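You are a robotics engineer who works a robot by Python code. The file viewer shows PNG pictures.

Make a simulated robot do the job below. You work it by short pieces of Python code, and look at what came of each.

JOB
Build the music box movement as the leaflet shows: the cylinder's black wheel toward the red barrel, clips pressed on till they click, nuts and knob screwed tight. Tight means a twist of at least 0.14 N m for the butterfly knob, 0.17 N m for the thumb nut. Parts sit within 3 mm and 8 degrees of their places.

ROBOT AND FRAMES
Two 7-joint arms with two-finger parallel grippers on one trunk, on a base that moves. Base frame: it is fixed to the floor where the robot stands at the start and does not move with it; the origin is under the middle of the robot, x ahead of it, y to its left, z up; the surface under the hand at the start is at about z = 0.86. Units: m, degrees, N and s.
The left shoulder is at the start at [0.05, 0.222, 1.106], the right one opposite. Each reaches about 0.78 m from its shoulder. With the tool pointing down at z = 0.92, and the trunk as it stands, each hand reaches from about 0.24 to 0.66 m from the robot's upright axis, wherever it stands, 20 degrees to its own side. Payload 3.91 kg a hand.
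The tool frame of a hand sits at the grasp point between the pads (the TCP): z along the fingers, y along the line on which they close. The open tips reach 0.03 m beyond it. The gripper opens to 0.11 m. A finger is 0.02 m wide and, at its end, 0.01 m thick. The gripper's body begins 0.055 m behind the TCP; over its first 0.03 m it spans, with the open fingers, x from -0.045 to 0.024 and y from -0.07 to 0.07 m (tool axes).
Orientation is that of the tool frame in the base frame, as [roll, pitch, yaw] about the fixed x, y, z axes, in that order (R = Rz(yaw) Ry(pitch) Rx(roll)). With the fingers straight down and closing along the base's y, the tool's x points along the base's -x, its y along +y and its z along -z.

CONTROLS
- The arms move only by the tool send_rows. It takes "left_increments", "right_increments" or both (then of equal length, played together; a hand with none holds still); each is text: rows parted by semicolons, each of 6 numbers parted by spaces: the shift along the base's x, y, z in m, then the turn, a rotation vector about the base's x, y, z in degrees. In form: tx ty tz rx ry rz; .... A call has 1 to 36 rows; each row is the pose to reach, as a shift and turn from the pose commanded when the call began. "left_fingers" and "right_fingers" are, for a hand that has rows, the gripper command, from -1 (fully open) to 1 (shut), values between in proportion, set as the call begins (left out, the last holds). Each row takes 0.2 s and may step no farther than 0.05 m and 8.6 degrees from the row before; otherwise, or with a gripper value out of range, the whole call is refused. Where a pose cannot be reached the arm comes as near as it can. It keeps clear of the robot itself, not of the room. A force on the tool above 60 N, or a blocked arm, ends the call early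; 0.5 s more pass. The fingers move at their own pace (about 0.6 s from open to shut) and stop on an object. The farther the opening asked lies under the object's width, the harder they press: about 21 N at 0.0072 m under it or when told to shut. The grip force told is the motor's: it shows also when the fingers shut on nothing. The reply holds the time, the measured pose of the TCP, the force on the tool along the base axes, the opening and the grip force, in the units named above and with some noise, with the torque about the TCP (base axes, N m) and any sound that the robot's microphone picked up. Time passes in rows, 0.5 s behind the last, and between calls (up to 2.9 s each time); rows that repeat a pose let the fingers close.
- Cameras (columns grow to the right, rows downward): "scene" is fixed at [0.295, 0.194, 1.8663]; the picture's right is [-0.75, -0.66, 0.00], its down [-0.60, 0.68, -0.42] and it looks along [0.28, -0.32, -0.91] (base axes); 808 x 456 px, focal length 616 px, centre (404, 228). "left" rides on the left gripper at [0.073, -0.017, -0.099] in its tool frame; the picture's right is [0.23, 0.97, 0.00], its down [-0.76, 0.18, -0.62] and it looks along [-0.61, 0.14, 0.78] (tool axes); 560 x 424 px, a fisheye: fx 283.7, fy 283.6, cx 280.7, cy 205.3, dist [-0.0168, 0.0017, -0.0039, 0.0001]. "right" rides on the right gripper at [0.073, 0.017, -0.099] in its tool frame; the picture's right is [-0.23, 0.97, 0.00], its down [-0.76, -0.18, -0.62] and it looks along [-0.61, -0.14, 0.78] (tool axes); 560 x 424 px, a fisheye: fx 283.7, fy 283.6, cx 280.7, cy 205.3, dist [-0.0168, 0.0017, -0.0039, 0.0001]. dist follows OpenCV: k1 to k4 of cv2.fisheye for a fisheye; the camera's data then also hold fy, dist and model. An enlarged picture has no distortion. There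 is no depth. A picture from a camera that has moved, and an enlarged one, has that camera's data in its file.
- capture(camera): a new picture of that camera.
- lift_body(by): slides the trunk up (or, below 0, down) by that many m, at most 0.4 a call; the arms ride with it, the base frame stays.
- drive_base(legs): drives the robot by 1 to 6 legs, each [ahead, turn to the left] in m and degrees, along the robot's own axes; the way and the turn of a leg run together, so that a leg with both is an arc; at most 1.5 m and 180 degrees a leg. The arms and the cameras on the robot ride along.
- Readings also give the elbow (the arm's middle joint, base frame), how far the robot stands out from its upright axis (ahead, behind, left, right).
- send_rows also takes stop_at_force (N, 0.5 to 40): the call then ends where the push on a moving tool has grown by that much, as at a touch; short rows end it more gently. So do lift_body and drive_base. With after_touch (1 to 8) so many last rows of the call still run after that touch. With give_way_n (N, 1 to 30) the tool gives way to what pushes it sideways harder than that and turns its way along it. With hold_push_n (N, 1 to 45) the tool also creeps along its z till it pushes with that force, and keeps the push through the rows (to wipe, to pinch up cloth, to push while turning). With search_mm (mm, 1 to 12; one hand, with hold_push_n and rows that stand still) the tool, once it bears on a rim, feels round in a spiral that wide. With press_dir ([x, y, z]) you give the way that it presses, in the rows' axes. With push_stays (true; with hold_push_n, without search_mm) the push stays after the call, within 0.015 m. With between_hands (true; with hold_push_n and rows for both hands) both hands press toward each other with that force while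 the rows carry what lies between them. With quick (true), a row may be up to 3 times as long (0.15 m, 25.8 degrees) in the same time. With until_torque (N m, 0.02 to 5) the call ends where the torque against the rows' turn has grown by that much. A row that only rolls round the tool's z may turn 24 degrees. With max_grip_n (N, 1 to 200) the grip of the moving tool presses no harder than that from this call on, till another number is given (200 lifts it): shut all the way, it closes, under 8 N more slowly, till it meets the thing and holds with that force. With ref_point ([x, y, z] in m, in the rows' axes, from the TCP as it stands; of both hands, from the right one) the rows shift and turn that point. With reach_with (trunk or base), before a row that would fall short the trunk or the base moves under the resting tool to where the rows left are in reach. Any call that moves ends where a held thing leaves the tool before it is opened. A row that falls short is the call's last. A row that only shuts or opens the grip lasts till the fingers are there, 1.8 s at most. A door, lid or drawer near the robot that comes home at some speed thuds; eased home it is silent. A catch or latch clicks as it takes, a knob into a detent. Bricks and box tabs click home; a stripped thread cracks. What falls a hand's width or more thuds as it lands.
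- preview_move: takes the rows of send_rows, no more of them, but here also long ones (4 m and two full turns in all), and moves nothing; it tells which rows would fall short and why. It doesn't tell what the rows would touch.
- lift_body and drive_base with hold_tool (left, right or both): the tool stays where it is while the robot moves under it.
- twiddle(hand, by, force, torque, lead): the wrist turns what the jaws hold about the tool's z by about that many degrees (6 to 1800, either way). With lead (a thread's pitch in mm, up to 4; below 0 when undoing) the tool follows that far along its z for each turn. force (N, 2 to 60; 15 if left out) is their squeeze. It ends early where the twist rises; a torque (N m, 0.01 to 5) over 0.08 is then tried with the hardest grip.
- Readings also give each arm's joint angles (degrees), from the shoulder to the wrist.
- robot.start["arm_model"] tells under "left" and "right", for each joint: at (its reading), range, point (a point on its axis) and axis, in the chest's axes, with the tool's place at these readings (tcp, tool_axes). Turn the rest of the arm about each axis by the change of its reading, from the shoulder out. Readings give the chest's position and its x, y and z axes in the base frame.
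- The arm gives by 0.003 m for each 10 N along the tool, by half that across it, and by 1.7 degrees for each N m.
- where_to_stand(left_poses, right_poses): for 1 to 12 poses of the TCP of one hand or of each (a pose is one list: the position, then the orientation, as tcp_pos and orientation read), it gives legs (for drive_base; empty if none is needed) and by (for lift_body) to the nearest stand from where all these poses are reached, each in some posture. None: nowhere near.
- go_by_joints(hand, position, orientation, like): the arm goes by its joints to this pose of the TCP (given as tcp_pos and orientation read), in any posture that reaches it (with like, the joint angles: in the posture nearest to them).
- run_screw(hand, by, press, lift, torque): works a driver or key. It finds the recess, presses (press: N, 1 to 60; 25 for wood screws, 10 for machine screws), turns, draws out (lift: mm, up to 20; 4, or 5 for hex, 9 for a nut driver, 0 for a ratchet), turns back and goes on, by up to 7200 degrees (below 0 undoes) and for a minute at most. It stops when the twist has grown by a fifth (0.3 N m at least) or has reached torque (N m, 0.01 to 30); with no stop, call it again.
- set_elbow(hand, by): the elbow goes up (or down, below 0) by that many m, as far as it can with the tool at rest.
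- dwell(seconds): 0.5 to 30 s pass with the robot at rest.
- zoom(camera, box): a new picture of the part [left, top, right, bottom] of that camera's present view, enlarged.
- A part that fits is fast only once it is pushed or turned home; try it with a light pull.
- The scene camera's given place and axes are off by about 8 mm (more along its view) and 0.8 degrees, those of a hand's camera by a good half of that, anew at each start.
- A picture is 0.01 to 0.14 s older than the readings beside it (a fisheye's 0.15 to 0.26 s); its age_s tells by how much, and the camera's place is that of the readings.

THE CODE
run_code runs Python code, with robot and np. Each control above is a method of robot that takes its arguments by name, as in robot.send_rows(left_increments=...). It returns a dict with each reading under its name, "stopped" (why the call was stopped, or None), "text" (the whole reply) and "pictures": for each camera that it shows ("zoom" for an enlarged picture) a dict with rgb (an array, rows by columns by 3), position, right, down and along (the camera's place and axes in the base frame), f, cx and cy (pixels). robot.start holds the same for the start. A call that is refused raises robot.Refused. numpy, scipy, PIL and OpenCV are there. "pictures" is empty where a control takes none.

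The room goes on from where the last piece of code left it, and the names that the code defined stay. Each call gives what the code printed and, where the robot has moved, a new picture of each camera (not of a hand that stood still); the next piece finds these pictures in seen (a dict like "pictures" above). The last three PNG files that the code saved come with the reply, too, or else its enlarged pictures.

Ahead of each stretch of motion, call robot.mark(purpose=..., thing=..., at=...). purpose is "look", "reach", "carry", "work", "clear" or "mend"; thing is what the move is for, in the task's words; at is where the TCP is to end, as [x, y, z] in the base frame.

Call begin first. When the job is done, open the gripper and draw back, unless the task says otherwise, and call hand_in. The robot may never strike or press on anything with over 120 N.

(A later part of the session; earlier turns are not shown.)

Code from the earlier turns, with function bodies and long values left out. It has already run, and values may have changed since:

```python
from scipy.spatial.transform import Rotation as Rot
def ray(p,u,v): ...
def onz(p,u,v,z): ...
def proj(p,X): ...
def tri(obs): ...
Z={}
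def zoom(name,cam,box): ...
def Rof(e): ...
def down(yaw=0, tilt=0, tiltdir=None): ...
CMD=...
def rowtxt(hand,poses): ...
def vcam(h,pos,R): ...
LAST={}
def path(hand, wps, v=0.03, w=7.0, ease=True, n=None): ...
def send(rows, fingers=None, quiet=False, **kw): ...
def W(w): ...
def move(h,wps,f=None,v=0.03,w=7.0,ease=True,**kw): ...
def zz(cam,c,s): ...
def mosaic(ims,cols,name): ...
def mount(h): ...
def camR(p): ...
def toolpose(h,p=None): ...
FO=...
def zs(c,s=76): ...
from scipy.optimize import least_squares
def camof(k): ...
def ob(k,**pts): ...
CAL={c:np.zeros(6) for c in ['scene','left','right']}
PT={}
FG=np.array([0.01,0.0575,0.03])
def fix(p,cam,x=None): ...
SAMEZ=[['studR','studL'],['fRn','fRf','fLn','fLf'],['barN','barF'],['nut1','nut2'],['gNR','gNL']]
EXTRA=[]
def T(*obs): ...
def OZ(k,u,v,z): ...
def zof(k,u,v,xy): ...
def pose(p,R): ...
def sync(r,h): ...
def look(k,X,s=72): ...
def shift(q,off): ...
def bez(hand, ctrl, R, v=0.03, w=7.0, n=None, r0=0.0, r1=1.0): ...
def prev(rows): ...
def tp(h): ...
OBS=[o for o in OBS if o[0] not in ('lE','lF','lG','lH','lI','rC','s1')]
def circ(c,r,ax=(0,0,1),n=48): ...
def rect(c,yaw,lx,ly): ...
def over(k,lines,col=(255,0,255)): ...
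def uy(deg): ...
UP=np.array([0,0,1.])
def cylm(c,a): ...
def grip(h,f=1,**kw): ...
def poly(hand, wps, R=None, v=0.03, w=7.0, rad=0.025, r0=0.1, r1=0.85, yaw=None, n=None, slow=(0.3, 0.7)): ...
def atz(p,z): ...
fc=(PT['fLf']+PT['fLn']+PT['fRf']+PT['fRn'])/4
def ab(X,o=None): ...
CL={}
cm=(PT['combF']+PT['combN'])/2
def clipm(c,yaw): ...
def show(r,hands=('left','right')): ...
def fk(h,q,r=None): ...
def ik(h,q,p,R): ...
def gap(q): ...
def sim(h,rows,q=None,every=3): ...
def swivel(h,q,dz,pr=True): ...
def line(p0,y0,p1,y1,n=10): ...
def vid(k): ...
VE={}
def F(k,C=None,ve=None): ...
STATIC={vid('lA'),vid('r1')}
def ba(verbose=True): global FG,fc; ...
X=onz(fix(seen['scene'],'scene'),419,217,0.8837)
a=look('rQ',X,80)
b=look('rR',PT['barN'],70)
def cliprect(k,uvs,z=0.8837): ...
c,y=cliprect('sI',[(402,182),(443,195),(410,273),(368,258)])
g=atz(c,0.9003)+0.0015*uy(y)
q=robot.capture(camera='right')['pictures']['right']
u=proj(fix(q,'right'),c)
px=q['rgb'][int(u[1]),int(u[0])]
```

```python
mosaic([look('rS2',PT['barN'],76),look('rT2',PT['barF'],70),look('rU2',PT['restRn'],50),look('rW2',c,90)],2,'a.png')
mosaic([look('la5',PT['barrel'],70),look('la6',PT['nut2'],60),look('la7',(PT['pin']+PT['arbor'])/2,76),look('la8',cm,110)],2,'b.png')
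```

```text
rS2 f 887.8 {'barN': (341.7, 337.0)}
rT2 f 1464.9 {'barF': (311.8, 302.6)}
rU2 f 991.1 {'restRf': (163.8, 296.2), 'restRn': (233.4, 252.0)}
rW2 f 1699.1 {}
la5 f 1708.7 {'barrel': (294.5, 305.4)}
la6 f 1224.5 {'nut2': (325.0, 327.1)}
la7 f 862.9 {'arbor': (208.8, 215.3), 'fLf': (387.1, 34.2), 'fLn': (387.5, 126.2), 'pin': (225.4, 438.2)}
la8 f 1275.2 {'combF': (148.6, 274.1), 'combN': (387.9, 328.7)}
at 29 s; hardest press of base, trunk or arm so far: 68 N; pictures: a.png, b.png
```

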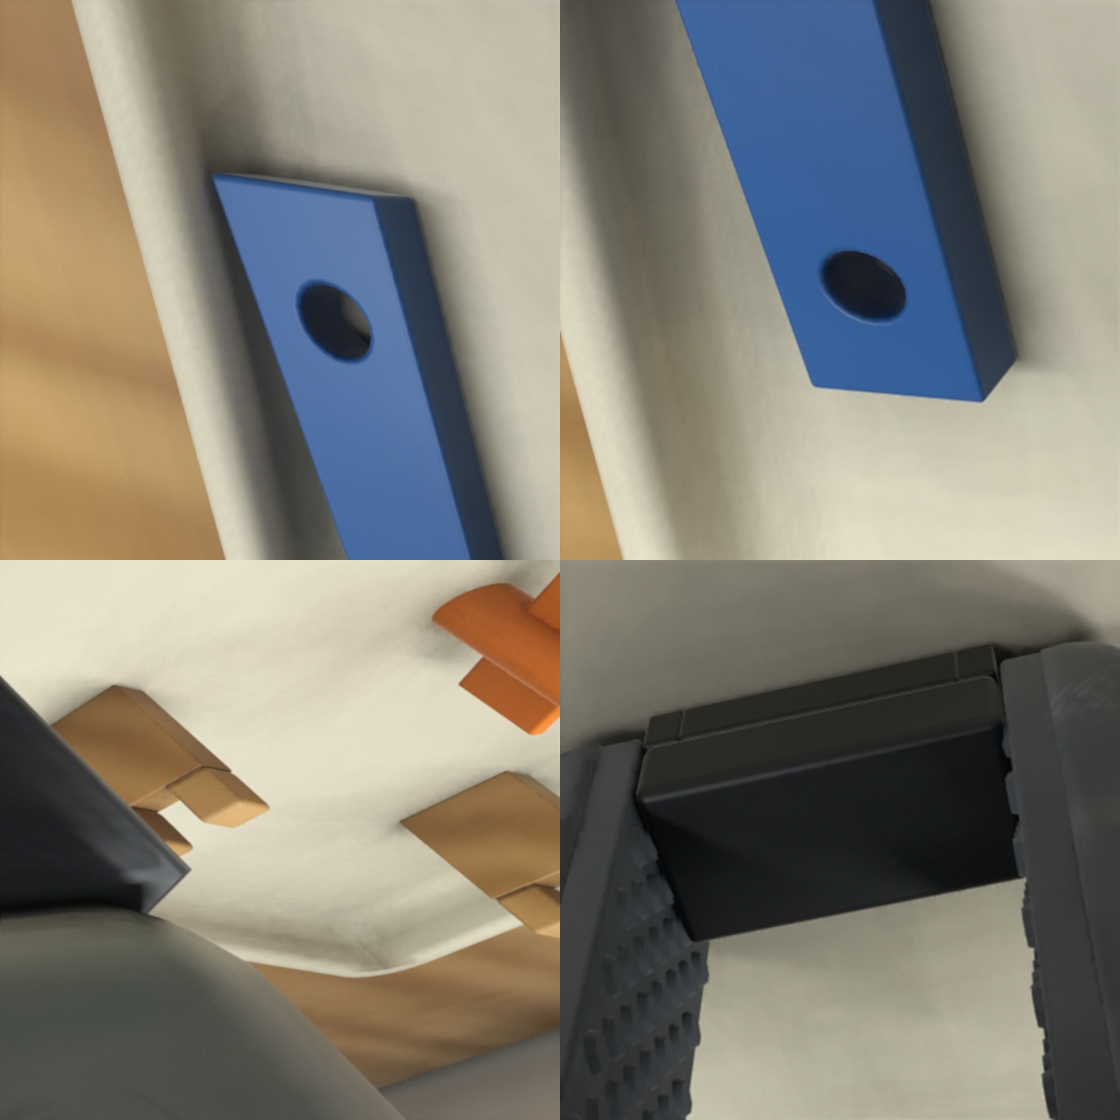

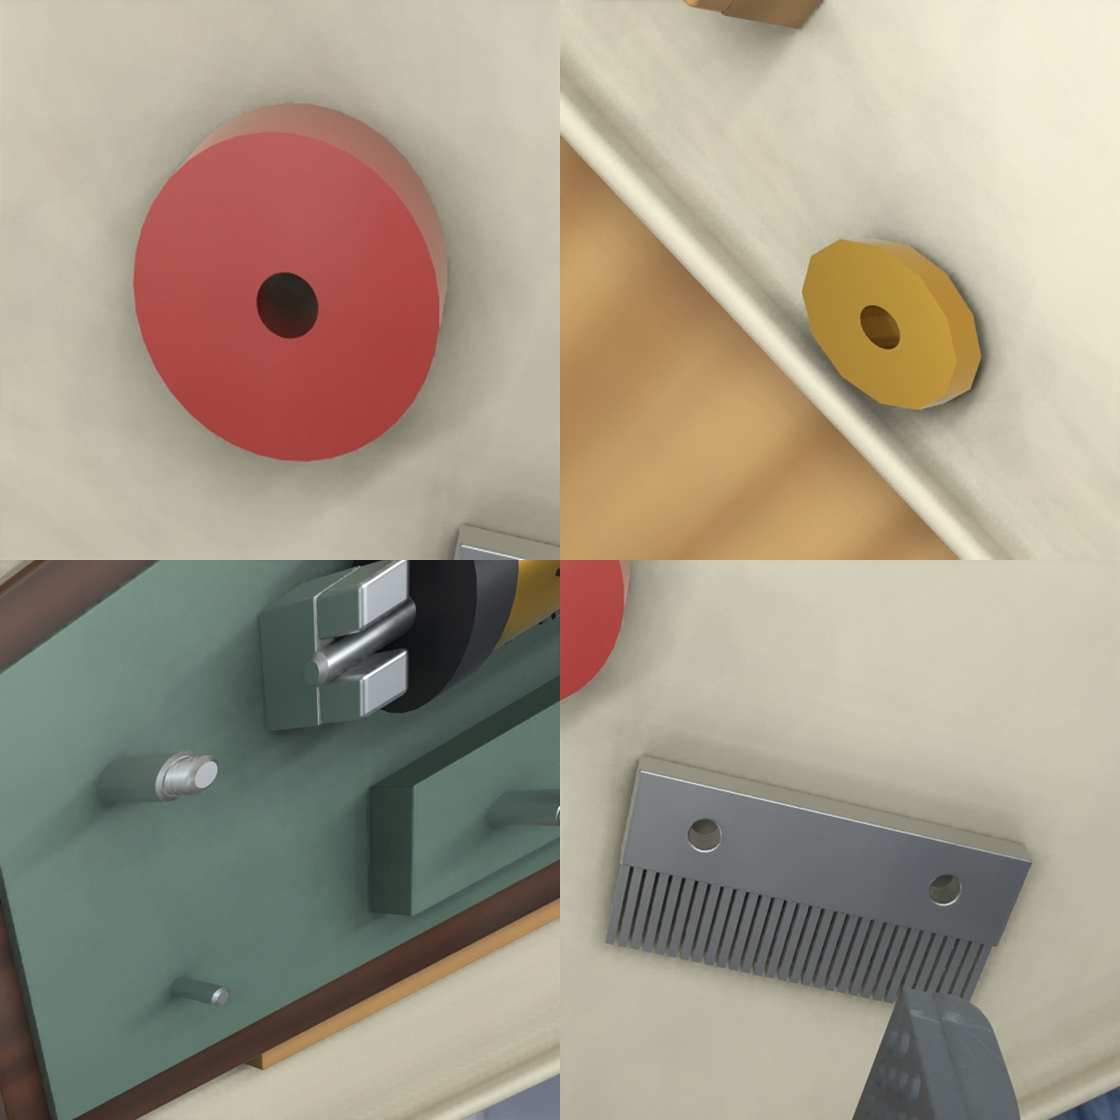

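```python
ob('rS2',barN=(334.5,321));ob('rT2',barF=(303,286.5));ob('rU2',restRn=(234,253))
ob('la5',barrel=(287.5,305));ob('la6',nut2=(320,327));ob('la7',arbor=(206,213),fLf=(383.5,31),fLn=(384.5,124),pin=(224,436.5));ob('la8',combF=(144.5,274.5),combN=(385,329))
ob('rS',barN=(349,356));ob('rT',barF=(330.5,321));ob('rV',nut1=(247,296.5))
STATIC|={vid('rS2'),vid('la5')}
import inspect
src=r'''
def ba(verbose=True):
    global FG,fc
    names=sorted(set(o[1] for o in OBS));cams=['scene','left','right'];keys=sorted(set(o[0] for o in OBS));vs=sorted(set(vid(k) for k in keys)-{None})
    for n in names:
        if n not in PT: PT[n]=tri([(F(k),u,v) for k,m,u,v in OBS if m==n])[0]
    n0=21+3*len(names)
    x0=np.r_[np.concatenate([CAL[c] for c in cams]),FG,np.concatenate([PT[n] for n in names]),np.concatenate([VE.get(v,np.zeros(6)) for v in vs])]
    def loc(k,u,v):
        d=np.array([(u-Z[k]['cx'])/Z[k]['f'],(v-Z[k]['cy'])/Z[k]['f'],1]);return d/np.linalg.norm(d)
    D=np.array([loc(k,u,v) for k,n,u,v in OBS]);M=np.array([camR(Z[o[0]]) for o in OBS]);P0=np.array([Z[o[0]]['position'] for o in OBS]);ff=np.array([Z[o[0]]['f'] for o in OBS])
    ci=np.array([cams.index(camof(o[0])) for o in OBS]);vi=np.array([vs.index(vid(o[0])) if vid(o[0]) else len(vs) for o in OBS]);pi=np.array([names.index(o[1]) for o in OBS])
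    sv=np.array([[0.00015]*3+[0.0003]*3 if v in STATIC else [0.0015]*3+[0.003]*3 for v in vs])
    def res(x):
        C=x[:18].reshape(3,6);fg=x[18:21];PP=x[21:n0].reshape(-1,3);V=np.vstack([x[n0:].reshape(-1,6),np.zeros(6)])
        o=P0+np.einsum('nij,nj->ni',M,C[ci,:3])+V[vi,:3];d=Rot.from_rotvec(V[vi,3:]).apply(np.einsum('nij,nj->ni',M,Rot.from_rotvec(C[ci,3:]).apply(D)))
        e=PP[pi]-o;dist=(e*d).sum(1);r=list(((e-d*dist[:,None])/np.hypot(0.0001,dist*0.7/ff)[:,None]).ravel())
        for h,k,u,v,sx,sy in FO:
            t,Mm=mount(h);c=C[cams.index(h)];dd=Mm@Rot.from_rotvec(c[3:]).apply(loc(k,u,v));e=fg*[sx,sy,1]-(t+Mm@c[:3]);r+=list((e-dd*(e@dd))/0.0002)
        for i,c in enumerate(cams): r+=list(C[i][:3]/(0.008 if c=='scene' else 0.003))+list(C[i][3:]/np.radians(0.7 if c=='scene' else 0.4))
        r+=list((fg-[0.01,0.056,0.029])/[0.001,0.001,0.002])+list((V[:-1]/sv).ravel())
        P=dict(zip(names,PP))
        for g in SAMEZ:
            zz_=np.array([P[n][2] for n in g if n in P]);r+=list((zz_-zz_.mean())/0.0001)
        for f in EXTRA: r+=list(np.atleast_1d(f(P)))
        return np.array(r)
    s=least_squares(res,x0,x_scale=0.001);x=s.x;sd=np.sqrt(np.diag(np.linalg.inv(s.jac.T@s.jac)))
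    for i,c in enumerate(cams):
        CAL[c]=x[6*i:6*i+6];print(c,(CAL[c][:3]*1000).round(2),np.degrees(CAL[c][3:]).round(2),'sd',(sd[6*i:6*i+3]*1000).round(2))
    FG=x[18:21]
    for i,v in enumerate(vs): VE[v]=x[n0+6*i:n0+6*i+6]
    for i,n in enumerate(names):
        PT[n]=x[21+3*i:24+3*i]
        if verbose: print(n,PT[n],(sd[21+3*i:24+3*i]*1000).round(1))
    rr=np.linalg.norm(s.fun[:3*len(OBS)].reshape(-1,3),axis=1);fc=(PT['fLf']+PT['fLn']+PT['fRf']+PT['fRn'])/4
    print('FG',FG,'rms',np.sqrt((rr**2).mean()).round(2),'worst',[(OBS[i][:2],float(rr[i].round(1))) for i in np.argsort(-rr)[:5]])
    print('dists',[float(round(np.linalg.norm(PT[a]-PT[b])*1000,2)) for a,b in [('studR','studL'),('barN','barF'),('combN','combF'),('fRn','fLn'),('fRn','fRf')]])
    if verbose: print([(v[0][0],(VE[v][:3]*1000).round(1).tolist()) for v in vs])
'''
exec(src);ba()
def tray(k,u,v):
    h=camof(k);t,R=toolpose(h,Z[k]);o,d=ray(fix(Z[k],h),u,v);return R.inv().apply(o-t),R.inv().apply(d)
def intool(k,u,v,z):
    o,d=tray(k,u,v);return o+d*(z-o[2])/d[2]
for z in [0.017,0.018,0.019]: print(z,intool('rW2',76,238,z),intool('rW2',444,161,z),intool('rW2',130,382,z),intool('rW2',463,317,z))
for z in [0.029,0.030,0.031]: print(z,intool('rW2',89,157,z),intool('rW2',434,83,z))
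print('tips',intool('rW2',80,179,FG[2]),intool('rW2',440,100,FG[2]))
```

```text
scene [  5.48 -11.28  -0.67] [-0.65 -0.28  0.07] sd [2.15 2.12 1.33]
left [0.92 0.04 4.62] [-0.08  0.37 -0.1 ] sd [0.19 0.77 0.98]
right [2.45 1.74 4.39] [0.15 0.15 0.19] sd [0.23 0.76 0.98]
arbor [ 0.4756 -0.0285  0.926 ] [0.2 0.2 1.2]
barF [ 0.5975 -0.2651  0.878 ] [0.4 0.4 1.3]
barN [ 0.5414 -0.2648  0.878 ] [0.3 0.4 1.3]
barrel [0.5387 0.143  0.8947] [0.2 0.2 1.3]
combF [0.4752 0.1512 0.8794] [0.2 0.2 1.3]
combN [0.4295 0.1188 0.8794] [0.2 0.2 1.3]
fLf [ 0.4791 -0.0636  0.9199] [0.2 0.2 1.2]
fLn [ 0.4646 -0.0613  0.9199] [0.2 0.2 1.2]
fRf [ 0.4604 -0.1783  0.9199] [0.3 0.3 1.2]
fRn [ 0.446  -0.1761  0.9199] [0.3 0.3 1.2]
fan [0.6315 0.1087 0.8949] [0.2 0.2 1.3]
gNL [0.4085 0.0089 0.8925] [0.3 0.3 1.3]
gNR [ 0.3754 -0.1934  0.8925] [0.3 0.3 1.3]
nut1 [0.5642 0.0252 0.8839] [0.2 0.2 1.3]
nut2 [0.6491 0.2052 0.8839] [0.3 0.3 1.3]
pin [ 0.4228 -0.027   0.9109] [0.2 0.2 1.3]
restRf [0.6792 0.0596 0.898 ] [0.3 0.3 1.4]
restRn [0.6649 0.0618 0.8973] [0.3 0.3 1.3]
studL [ 0.4182 -0.0862  0.9329] [0.3 0.2 1.2]
studR [ 0.4093 -0.1414  0.9329] [0.3 0.3 1.2]
FG [0.0096 0.0553 0.0261] rms 0.71 worst [(('lfa', 'fLn'), 1.9), (('lB', 'nut2'), 1.5), (('sD', 'fRn'), 1.4), (('lC', 'fRn'), 1.4), (('lT', 'fRn'), 1.4)]
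dists [55.88, 56.11, 55.95, 116.25, 14.55]
[('l', [0.1, 0.1, 0.2]), ('l', [0.4, -1.1, -1.8]), ('l', [-0.0, 0.2, 1.6]), ('l', [-0.1, -0.4, -0.9]), ('l', [-0.1, -0.1, -0.1]), ('l', [0.6, -0.7, -0.1]), ('l', [-0.2, -0.4, -0.2]), ('r', [-0.0, -0.0, 0.0]), ('r', [-0.9, 0.3, 0.9]), ('r', [-0.9, -0.4, -0.4]), ('r', [-0.8, -0.3, -0.7]), ('r', [-1.0, -0.0, -0.9]), ('r', [-0.1, -0.1, -1.1]), ('r', [-2.3, -1.0, 0.5]), ('r', [0.1, 0.1, -0.0])]
0.017 [ 0.0091 -0.0142  0.017 ] [0.0091 0.0143 0.017 ] [-0.0046 -0.0141  0.017 ] [-0.0046  0.0133  0.017 ]
0.018 [ 0.0086 -0.0145  0.018 ] [0.0086 0.0142 0.018 ] [-0.0052 -0.0144  0.018 ] [-0.0052  0.0132  0.018 ]
0.019 [ 0.0081 -0.0148  0.019 ] [0.0081 0.0142 0.019 ] [-0.0058 -0.0147  0.019 ] [-0.0059  0.0132  0.019 ]
0.029 [ 0.0098 -0.0143  0.029 ] [0.0098 0.0143 0.029 ]
0.03 [ 0.0093 -0.0145  0.03  ] [0.0093 0.0143 0.03  ]
0.031 [ 0.0089 -0.0148  0.031 ] [0.0088 0.0143 0.031 ]
tips [ 0.0095 -0.0148  0.0261] [0.0096 0.0146 0.0261]
at 29 s; hardest press of base, trunk or arm so far: 68 N; pictures: none, as the robot has not moved
```

```python
YA=80.78;A=uy(YA);B=uy(YA-90)
def poly(hand,wps,R=None,v=0.03,w=7.5,rad=0.025,r0=0.1,r1=0.85,yaw=None,n=None,tail=(0.7,0.35,0.12,0.03)):
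    P=[CMD[hand][0]]+[np.array(p,float) for p in wps];C=[P[0]]
    for i in range(1,len(P)-1):
        d0=P[i]-P[i-1];d1=P[i+1]-P[i];l0=np.linalg.norm(d0);l1=np.linalg.norm(d1)
        a=P[i]-d0/l0*min(rad,l0*0.5);b=P[i]+d1/l1*min(rad,l1*0.5)
        C+=[(1-t)**2*a+2*t*(1-t)*P[i]+t*t*b for t in np.linspace(0,1,15)]
    C=np.array(C+[P[-1]]);S=np.r_[0,np.cumsum(np.linalg.norm(np.diff(C,axis=0),axis=1))]
    R0=CMD[hand][1];R=R0 if R is None else R
    if yaw is None: rv=(R*R0.inv()).as_rotvec();rest=np.zeros(3)
    else: rv=np.radians([0,0,yaw]);rest=(R*(Rot.from_rotvec(rv)*R0).inv()).as_rotvec()
    need=max(S[-1]/v,np.degrees(np.linalg.norm(rv))/w/(r1-r0))
    wts=np.r_[0.3,0.7,np.ones(max(0,int(np.ceil(need-1-sum(tail))))),tail];ss=np.cumsum(wts)/wts.sum();out=[]
    for s in ss:
        f=np.clip((s-r0)/(r1-r0),0,1)
        out.append((np.array([np.interp(s*S[-1],S,C[:,k]) for k in range(3)]),Rot.from_rotvec(rest*f)*Rot.from_rotvec(rv*f)*R0))
    return out
fR=(PT['fRf']+PT['fRn'])/2;fL=(PT['fLf']+PT['fLn'])/2
CMD['right'][0]=CMD['right'][0]+[-0.0003,-0.0002,0.0003];CMD['right'][1]=Rot.from_rotvec(np.radians([0.28,0.08,-0.05]))*CMD['right'][1]
tgt=atz(fR-0.0018*A,0.955)
rows={'right':poly('right',[atz(CMD['right'][0],0.975),atz(tgt,0.975),tgt],down(YA-180),r0=0.08,r1=0.92,rad=0.035)}
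print(len(rows['right']));prev(rows)
robot.mark(purpose='carry',thing='clip',at=list(atz(tgt,0.9455)))
r=send(rows);t,R=tp('right');print(ab(t+R.apply([0.0018,0,0.031])),ab(fR))
mosaic([look('rX',fR,110),look('lb1',fR,60)],2,'a.png');mosaic([look('sM',fR,76)],1,'b.png')
```

```text
23
every row is in reach
t 33.8 stopped: None | L elbow [0.3296, 0.3477, 1.2999] wall gap 0.062 | R elbow [0.321, -0.4313, 1.1474] gap 0.191 chest z 1.108
  right pos [0.4532, -0.1782, 0.9535] ori [-179.7, 0.2, 80.8] F [0.4, -0.1, -0.5] T [0.01, 0.0, 0.02] w 0.0279 g 21.0 q [99.4, 42.0, -93.8, 113.4, -82.4, 89.7, -14.8]
  > right joints allow a turn about the tool's z of: [190.0, -150.0]
  > hardest press of base, trunk or arm so far: 68 N
  > stops so far: 2
right true [ 0.4539 -0.178   0.9523] yaw,ry,rx [-99.33   0.31  -0.11] cmd err mm [ 0.94  1.   -2.71] [-0.11  0.31 -0.11]
[-57.08   0.6  921.29] [-58.13  -0.02 919.92]
rX f 1354.2 {'fRf': (346.9, 277.6), 'fRn': (215.0, 305.6)}
lb1 f 402.0 {'arbor': (12.6, 521.0), 'fLf': (95.3, 436.6), 'fLn': (95.6, 479.5), 'fRf': (546.2, 143.8), 'fRn': (519.5, 216.5), 'gNR': (432.8, 424.9), 'studL': (208.9, 536.6), 'studR': (397.4, 435.1)}
sM f 3688.5 {'fRf': (387.5, 206.6), 'fRn': (423.0, 244.4), 'gNR': (649.3, 392.9), 'studR': (455.4, 402.9)}
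at 34 s; hardest press of base, trunk or arm so far: 68 N; pictures: scene, right, a.png, b.png
```

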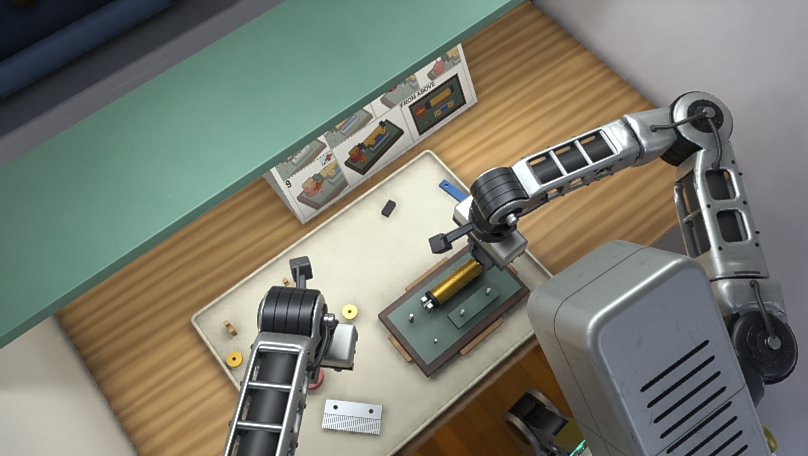

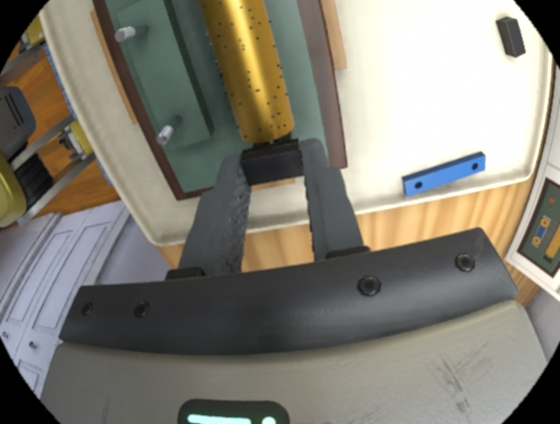

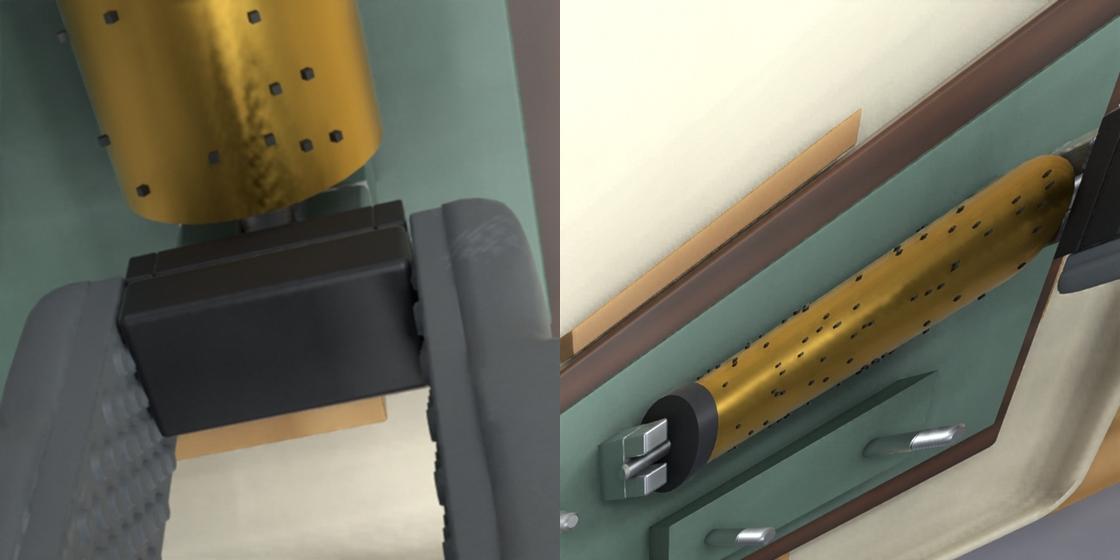

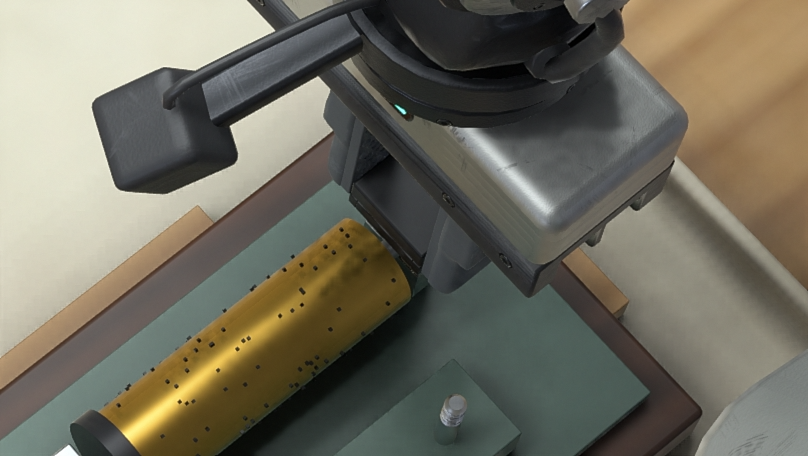

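```python
mosaic([look('rY1',PT['studR'],70),look('rY2',PT['studL'],60),look('rY3',PT['barN'],60),look('rY4',PT['barF'],60)],2,'a.png')
```

```text
rY1 f 1670.7 {'studR': (311.2, 300.7)}
rY2 f 1073.5 {'studL': (330.8, 330.6)}
rY3 f 1956.3 {'barN': (254.8, 291.7)}
rY4 f 1379.1 {'barF': (238.4, 301.7)}
at 34 s; hardest press of base, trunk or arm so far: 68 N; pictures: a.png
```

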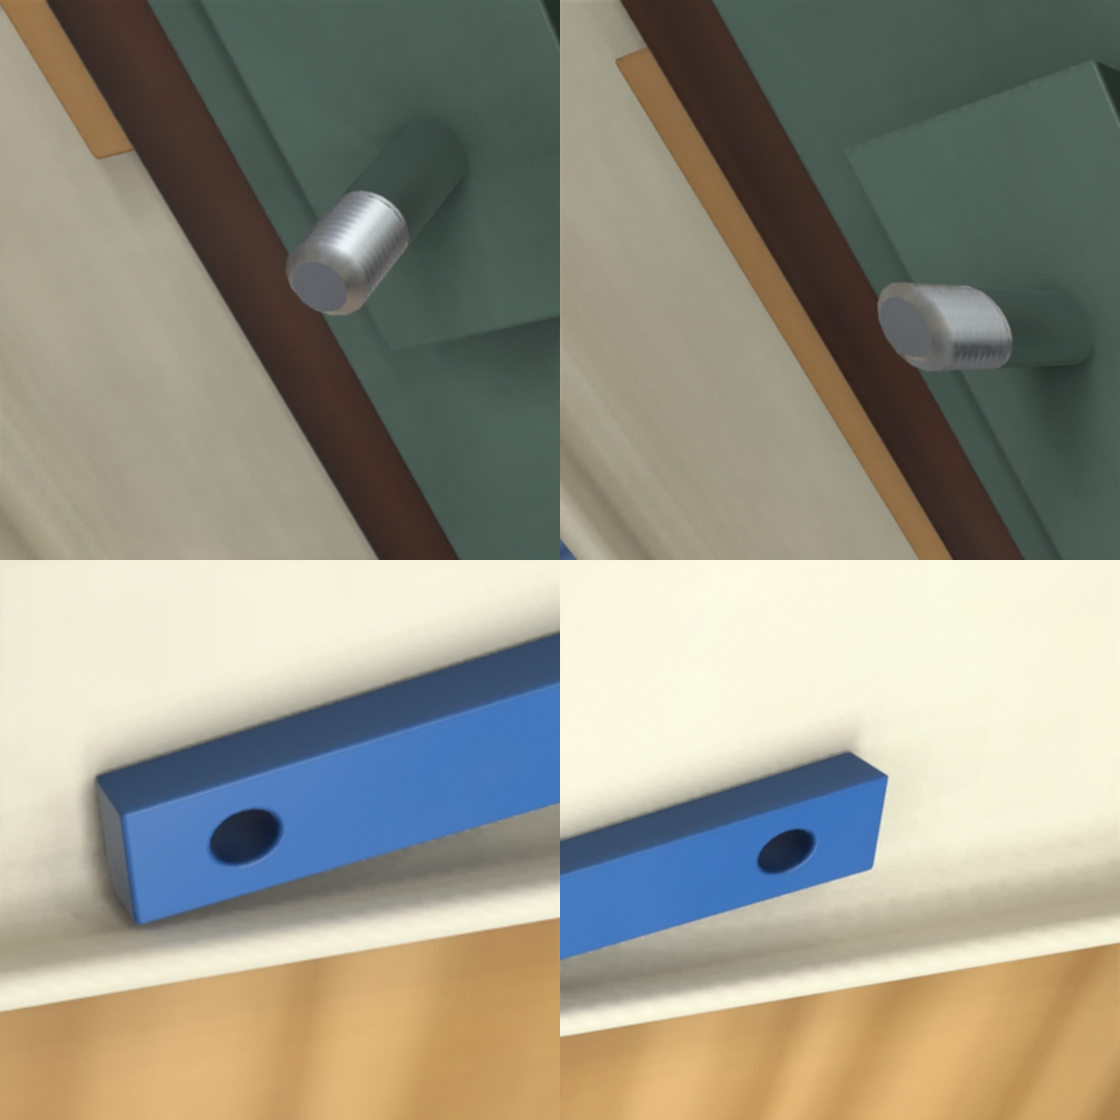

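```python
def pnp(obs):
    h=camof(obs[0][0]);k0=obs[0][0];t,R=toolpose(h,Z[k0])
    def res(x):
        r=list(x[:3]/0.003)+list(x[3:]/0.003)
        for k,n,u,v in obs:
            o,d=tray(k,u,v);R2=Rot.from_rotvec(x[3:])*R;o=t+x[:3]+R2.apply(o);d=R2.apply(d);e=(PT[n] if isinstance(n,str) else n)-o;r+=list((e-d*(e@d))/0.0002)
        return r
    s=least_squares(res,np.zeros(6),x_scale=0.001);print('pnp shift mm',(s.x[:3]*1000).round(2),np.degrees(s.x[3:]).round(2),'res',np.linalg.norm(s.fun[6:].reshape(-1,3),axis=1).round(1))
    return t+s.x[:3],Rot.from_rotvec(s.x[3:])*R
o4=[('rY1','studR',320,287.5),('rY2','studL',346,327),('rY3','barN',245.5,276.5),('rY4','barF',226,290.5)]
t,R=pnp(o4);print(ab(t+R.apply([0.0018,0,0.031])),ab(fR));OBS+=o4
```

```text
pnp shift mm [-0.14 -0.16  2.27] [-0.04 -0.11 -0.02] res [0.7 0.6 0.3 0.4]
[-57.28   0.55 923.56] [-58.13  -0.02 919.92]
at 34 s; hardest press of base, trunk or arm so far: 68 N; pictures: none, as the robot has not moved
```

```python
p=CMD['right'][0]-0.0009*A-0.0006*B;R=CMD['right'][1]
rows=[(atz(p,z),R) for z in [0.9545,0.953,0.9515,0.950,0.9485,0.947,0.9455,0.944]]
r=send({'right':rows},stop_at_force=5);t,R=tp('right');print(ab(t+R.apply([0.0018,0,0.031])),ab(fR))
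mosaic([look('rX',fR,110),look('rY1',PT['studR'],70)],2,'a.png')
```

```text
t 35.8 stopped: stopped in row 7 (right hand): the force on the tool changed by as much as was asked; the commanded pose now lies on the row's line, as far along as the tool got | L elbow [0.3296, 0.3477, 1.2999] wall gap 0.062 | R elbow [0.3189, -0.432, 1.1455] gap 0.190 chest z 1.108
  right pos [0.4544, -0.1794, 0.9505] ori [-179.7, 0.2, 81.0] F [-1.0, -0.6, 1.0] T [-0.03, 0.03, -0.01] w 0.0279 g 20.9 q [98.8, 42.1, -94.0, 113.5, -83.0, 89.5, -14.9]
  > right joints allow a turn about the tool's z of: [190.0, -150.0]
  > hardest press of base, trunk or arm so far: 68 N
  > stops so far: 2
  > stopped in row 7 (right hand): the force on the tool changed by as much as was asked; the commanded pose now lies on the row's line, as far along as the tool got
right true [ 0.4536 -0.1789  0.9497] yaw,ry,rx [-99.24   0.39  -0.15] cmd err mm [0. 0. 0.] [0. 0. 0.]
[-58.04   0.47 918.67] [-58.13  -0.02 919.92]
rX f 1354.2 {'fRf': (351.9, 281.5), 'fRn': (217.5, 309.7)}
rY1 f 1656.9 {'studR': (308.4, 304.2)}
at 36 s; hardest press of base, trunk or arm so far: 68 N; pictures: scene, right, a.png
```

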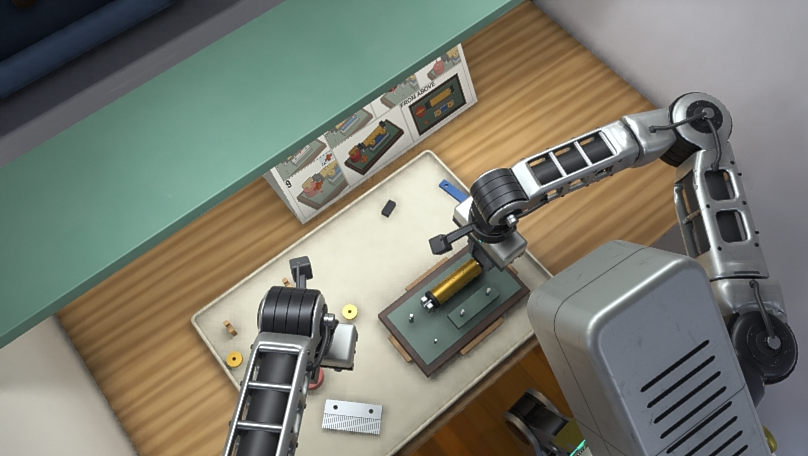

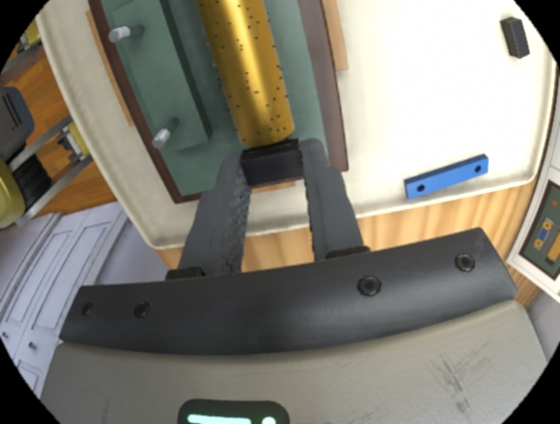

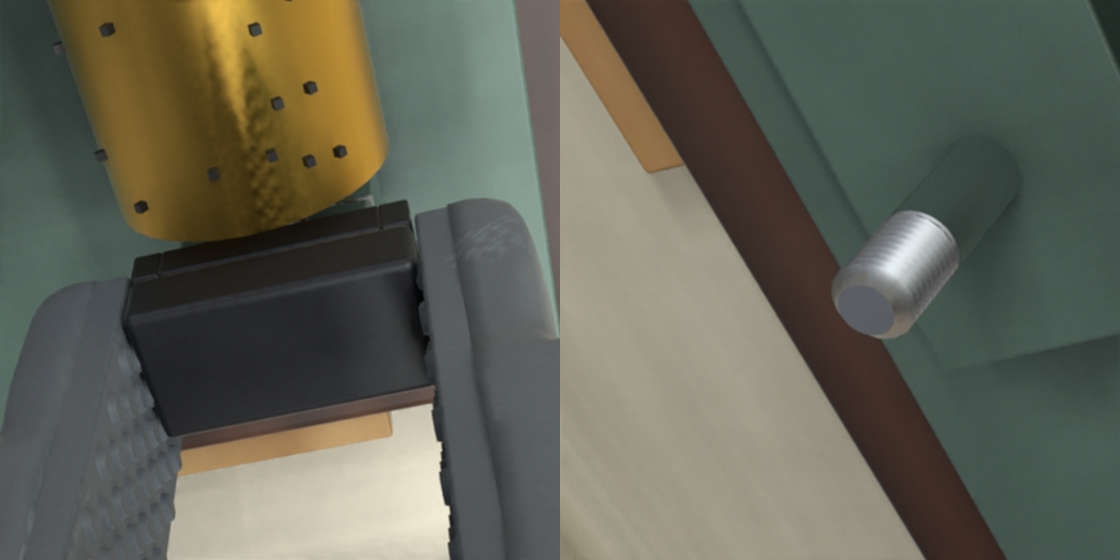

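```python
robot.mark(purpose='work',thing='clip',at=list(atz(CMD['right'][0],0.9455)))
r=send({'right':[tuple(CMD['right'])]*3},hold_push_n=20,search_mm=2);t,R=tp('right');print(ab(t+R.apply([0.0018,0,0.031])),ab(fR))
mosaic([look('rX',fR,110),look('rY1',PT['studR'],70)],2,'a.png');mosaic([look('sM',fR,76)],1,'b.png')
OBS=[o for o in OBS if not o[0].startswith('rY')]
```

```text
t 38.0 stopped: stopped in row 3 (right hand): it sank and bears again, or is held from two sides; the commanded pose is now the measured one | L elbow [0.3296, 0.3477, 1.2999] wall gap 0.062 | R elbow [0.3184, -0.4365, 1.1393] gap 0.185 chest z 1.1082
  right pos [0.4528, -0.1809, 0.9463] ori [179.7, -0.1, 80.9] F [-0.7, 1.5, 1.7] T [0.03, 0.06, -0.03] w 0.0279 g 20.2 q [98.3, 42.7, -94.0, 114.4, -84.1, 88.8, -14.5]
  > right joints allow a turn about the tool's z of: [190.0, -150.0]
  > the right tool went since the first touch: [-0.0011, -0.0006, -0.0037]
  > heard: snap
  > hardest press of base, trunk or arm so far: 68 N
  > stops so far: 2
  > stopped in row 3 (right hand): it sank and bears again, or is held from two sides; the commanded pose is now the measured one
right true [ 0.4527 -0.179   0.9461] yaw,ry,rx [-99.17  -0.35   0.06] cmd err mm [0. 0. 0.] [0. 0. 0.]
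[-58.1   -0.05 915.07] [-58.13  -0.02 919.92]
rX f 1361.9 {'fRf': (352.7, 275.6), 'fRn': (214.5, 305.0)}
rY1 f 1654.6 {'studR': (308.4, 297.7)}
sM f 3688.5 {'fRf': (387.5, 206.6), 'fRn': (423.0, 244.4), 'gNR': (649.3, 392.9), 'studR': (455.4, 402.9)}
at 38 s; hardest press of base, trunk or arm so far: 68 N; pictures: scene, right, a.png, b.png
```

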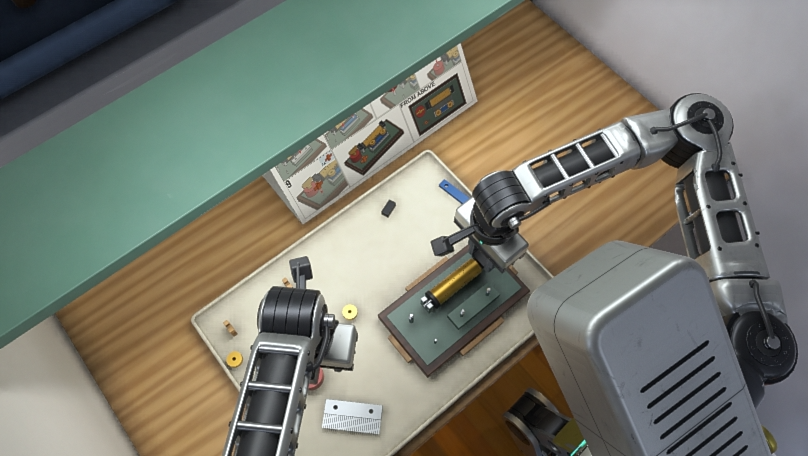

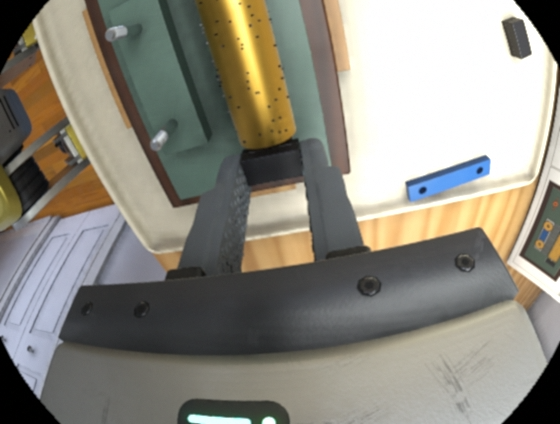

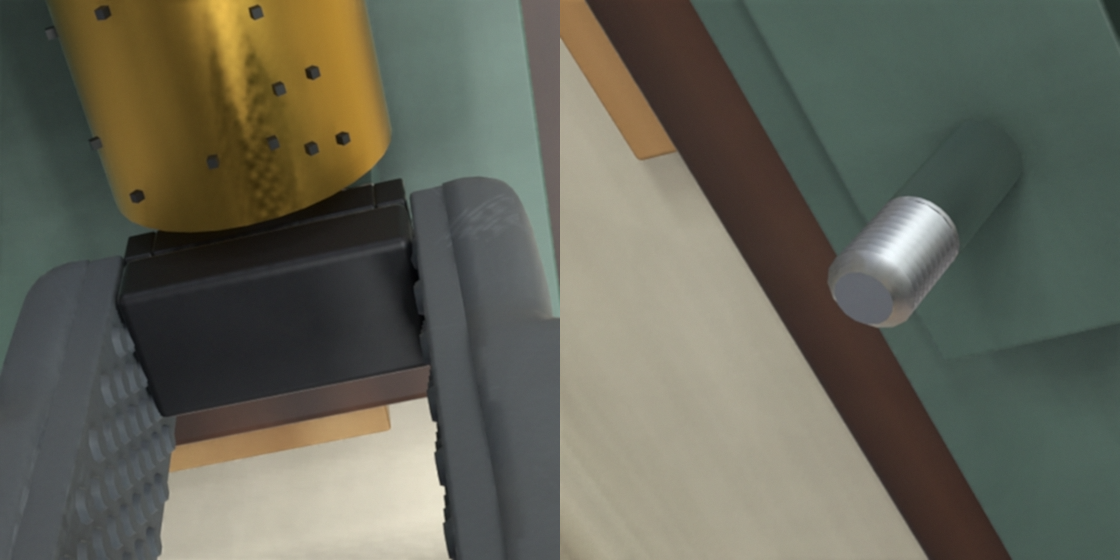

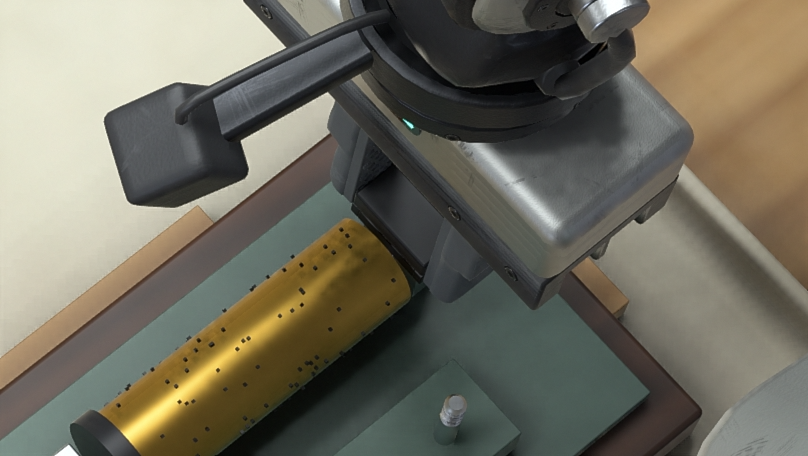

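```python
p,R=CMD['right']
r=send({'right':[(p+UP*0.001,R),(p+UP*0.0018,R)]});t,R=tp('right');print(ab(t+R.apply([0.0018,0,0.031])))
CL['c1']=cliprect('sI',[(234,127),(273,147),(227,217),(189,195)],0.8832)
```

```text
t 38.6 stopped: None | L elbow [0.3296, 0.3477, 1.2999] wall gap 0.062 | R elbow [0.3188, -0.4361, 1.1404] gap 0.186 chest z 1.1084
  right pos [0.4528, -0.1809, 0.9464] ori [179.8, -0.1, 80.9] F [-0.8, 2.7, -3.5] T [0.04, 0.01, 0.0] w 0.0279 g 20.8 q [98.3, 42.7, -94.0, 114.4, -84.0, 88.8, -14.6]
  > right joints allow a turn about the tool's z of: [190.0, -150.0]
  > hardest press of base, trunk or arm so far: 68 N
  > stops so far: 2
right true [ 0.4527 -0.179   0.9461] yaw,ry,rx [-99.16  -0.24   0.07] cmd err mm [ 0.02 -0.08 -1.77] [0.02 0.11 0.01]
[-58.17  -0.08 915.1 ]
(array([ 0.6456, -0.161 ,  0.8832]), 11.334767570424546) 0.027927374448071973 0.014241557888463971
at 39 s; hardest press of base, trunk or arm so far: 68 N; pictures: scene
```

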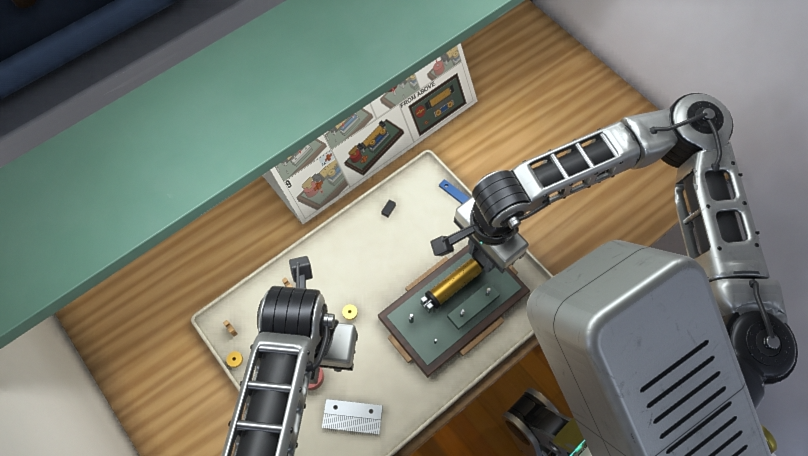

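```python
o1=np.array([0.3195,0.0736,1.2422]);d1=np.array([0.6606,-0.737,-0.1431]);o2,d2=ray(F('lf') if False else fix(Z['lf'],'right'),156,471)
s=np.linalg.lstsq(np.c_[d1,-d2],o2-o1,rcond=None)[0];print(o1+s[0]*d1,o2+s[1]*d2)
print(onz(fix(Z['lf'],'right'),57,200,0.86),onz(fix(Z['lf'],'right'),507,122,0.86))
c,y=CL['c1'];y=11.6
g=atz(c,0.8995)+0.003*uy(y)
rows={'right':poly('right',[atz(CMD['right'][0],0.985),atz(g,0.965),atz(g,0.925)],down(y-180),r0=0.15,r1=0.85,rad=0.03)}
sim('right',rows['right']);prev(rows)
```

```text
[ 0.808  -0.4714  1.1364] [ 0.81   -0.468   1.1279]
[ 0.6847 -0.4596  0.86  ] [ 0.7571 -0.0322  0.86  ]
2 [ 0.464 -0.178  0.981] [102.  41. -92. 111. -80.  92. -16.] elbow [ 0.322 -0.429  1.155] 
5 [ 0.522 -0.172  0.978] [101.  34. -94.  96. -81.  92.  -2.] elbow [ 0.345 -0.401  1.156] 
8 [ 0.58  -0.167  0.972] [100.  26. -95.  78. -81.  91.  11.] elbow [ 0.369 -0.364  1.154] 
11 [ 0.637 -0.161  0.963] [ 98.  15. -96.  56. -81.  91.  22.] elbow [ 0.391 -0.312  1.146] 
14 [ 0.649 -0.16   0.928] [ 94.  13. -97.  51. -83.  88.  21.] elbow [ 0.396 -0.299  1.128] 
16 [ 0.649 -0.16   0.925] [ 94.  13. -98.  51. -83.  87.  21.] elbow [ 0.396 -0.3    1.126] 
every row is in reach
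at 39 s; hardest press of base, trunk or arm so far: 68 N; pictures: scene
```

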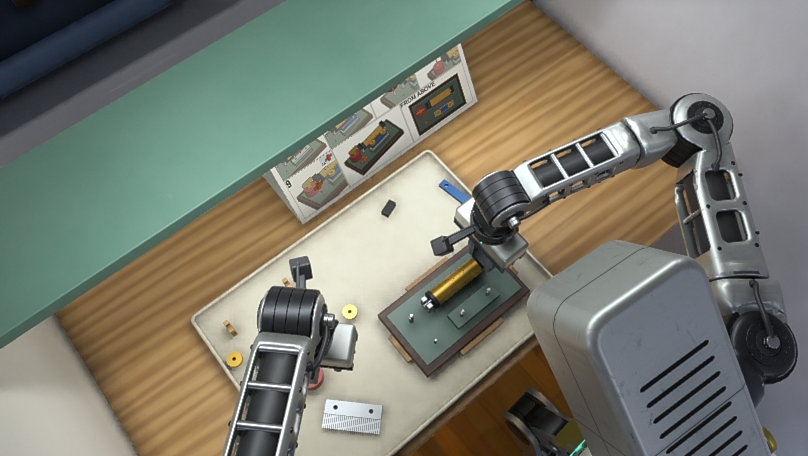

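```python
robot.mark(purpose='clear',thing='clip',at=list(atz(CMD['right'][0],0.98)))
r=grip('right',W(0.044),quiet=True)
robot.mark(purpose='reach',thing='clip',at=list(g))
r=send(rows);tp('right')
def clipm(c,yaw): return [rect(c,yaw,0.014,0.0285),rect(np.array(c)-0.013*UP,yaw,0.014,0.0285)]
look('rP',c,130);mosaic([over('rP',clipm(c,y))],1,'a.png');mosaic([look('sM',fc,90)],1,'b.png')
```

```text
t 43.3 stopped: None | L elbow [0.3296, 0.3477, 1.2999] wall gap 0.062 | R elbow [0.3948, -0.3, 1.1256] gap 0.332 chest z 1.1085
  right pos [0.6494, -0.1607, 0.9244] ori [179.7, 0.0, 11.9] F [-1.0, 0.4, -0.1] T [0.02, 0.0, 0.01] w 0.0442 g 0.1 q [93.3, 12.2, -96.1, 50.1, -84.3, 88.0, 20.8]
  > right joints allow a turn about the tool's z of: [150.0, -190.0]
  > hardest press of base, trunk or arm so far: 68 N
  > stops so far: 2
right true [ 0.6487 -0.1612  0.9242] yaw,ry,rx [-168.39   -0.11   -0.34] cmd err mm [ 0.14 -0.8  -0.85] [-0.34 -0.11  0.01]
rP f 1126.8 {}
sM f 3122.4 {'arbor': (185.4, 400.8), 'fLf': (249.6, 319.0), 'fLn': (279.5, 353.2), 'fRf': (521.8, 103.5), 'fRn': (551.8, 135.5), 'gNR': (743.4, 261.2), 'studL': (446.5, 378.2), 'studR': (579.2, 269.7)}
at 43 s; hardest press of base, trunk or arm so far: 68 N; pictures: scene, right, a.png, b.png
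```

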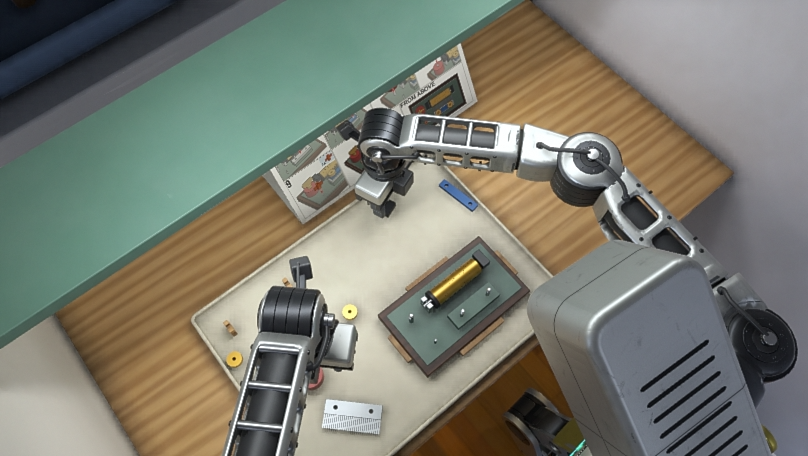

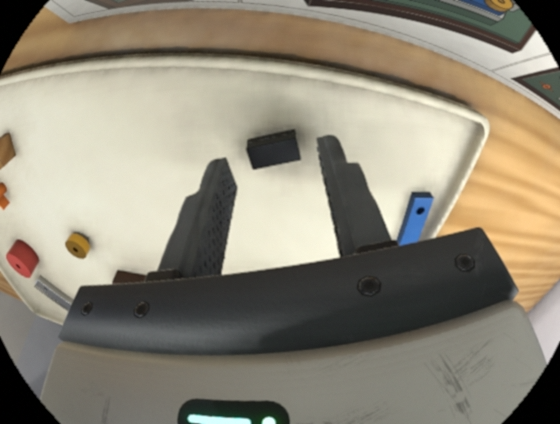

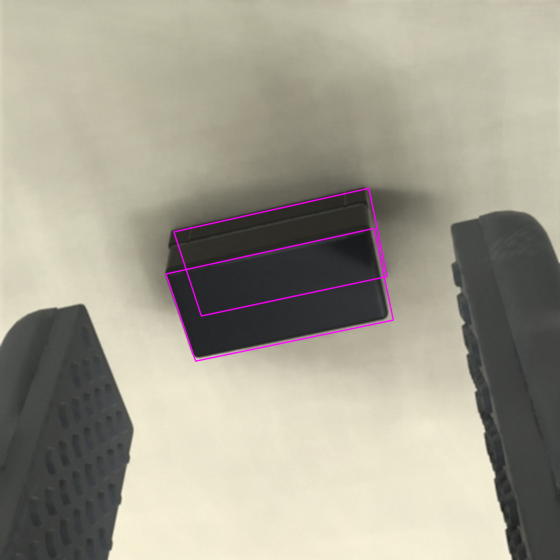

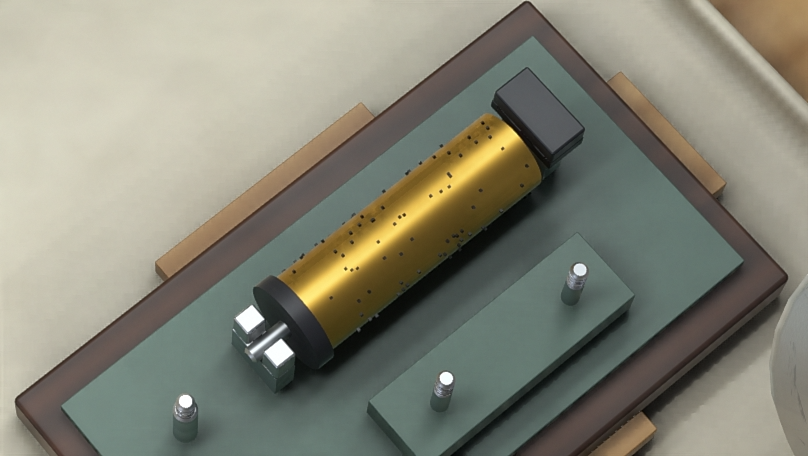

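```python
def colour(h,X):
    q=robot.capture(camera=h)['pictures'][h];u=proj(fix(q,h),X);return q['rgb'][int(u[1]),int(u[0])].astype(int)
CMD['right'][0]=CMD['right'][0]+[0,-0.0006,-0.0005]
g=atz(c,0.8998)+0.003*uy(y)+[0,0.0003,0]
r=send({'right':poly('right',[g],down(y-180),v=0.014,tail=(0.6,0.2))});tp('right')
px=colour('right',c);print(px)
if px.max()<90:
    r=grip('right');tp('right')
look('rW',c,90);mosaic([Z['rW']['rgb'],look('rZ1',PT['nut1'],50),look('rZ2',PT['barF'],50),look('rZ3',PT['barrel'],40)],2,'b.png')
```

```text
t 44.5 stopped: None | L elbow [0.3296, 0.3477, 1.2999] wall gap 0.062 | R elbow [0.396, -0.295, 1.1085] gap 0.337 chest z 1.1085
  right pos [0.65, -0.1601, 0.8996] ori [179.7, 0.0, 11.9] F [0.7, 0.4, -0.5] T [-0.05, -0.04, -0.02] w 0.0442 g 0.0 q [90.9, 11.8, -96.8, 49.4, -85.3, 85.7, 20.5]
  > right joints allow a turn about the tool's z of: [150.0, -190.0]
  > hardest press of base, trunk or arm so far: 68 N
  > stops so far: 2
right true [ 0.6496 -0.1604  0.8978] yaw,ry,rx [-168.36   -0.05   -0.25] cmd err mm [ 1.04 -0.29 -1.97] [-0.25 -0.05  0.04]
[38 38 41]
t 45.1 stopped: None | L elbow [0.3296, 0.3477, 1.2999] wall gap 0.062 | R elbow [0.396, -0.295, 1.1085] gap 0.337 chest z 1.1085
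  right pos [0.65, -0.16, 0.8996] ori [179.8, 0.0, 11.9] F [-0.2, -0.5, 0.3] T [0.01, -0.01, -0.03] w 0.0279 g 21.2 q [90.9, 11.8, -96.8, 49.4, -85.3, 85.6, 20.5]
  > right joints allow a turn about the tool's z of: [150.0, -190.0]
  > hardest press of base, trunk or arm so far: 68 N
  > stops so far: 2
right true [ 0.6495 -0.1603  0.8978] yaw,ry,rx [-168.36   -0.06   -0.22] cmd err mm [ 0.95 -0.24 -1.98] [-0.22 -0.06  0.04]
rW f 1713.5 {}
rZ1 f 1317.1 {'nut1': (315.0, 258.8)}
rZ2 f 2089.0 {'barF': (261.7, 263.1)}
rZ3 f 1032.8 {'barrel': (162.4, 284.4), 'combF': (473.2, 356.4)}
at 45 s; hardest press of base, trunk or arm so far: 68 N; pictures: scene, right, b.png
```

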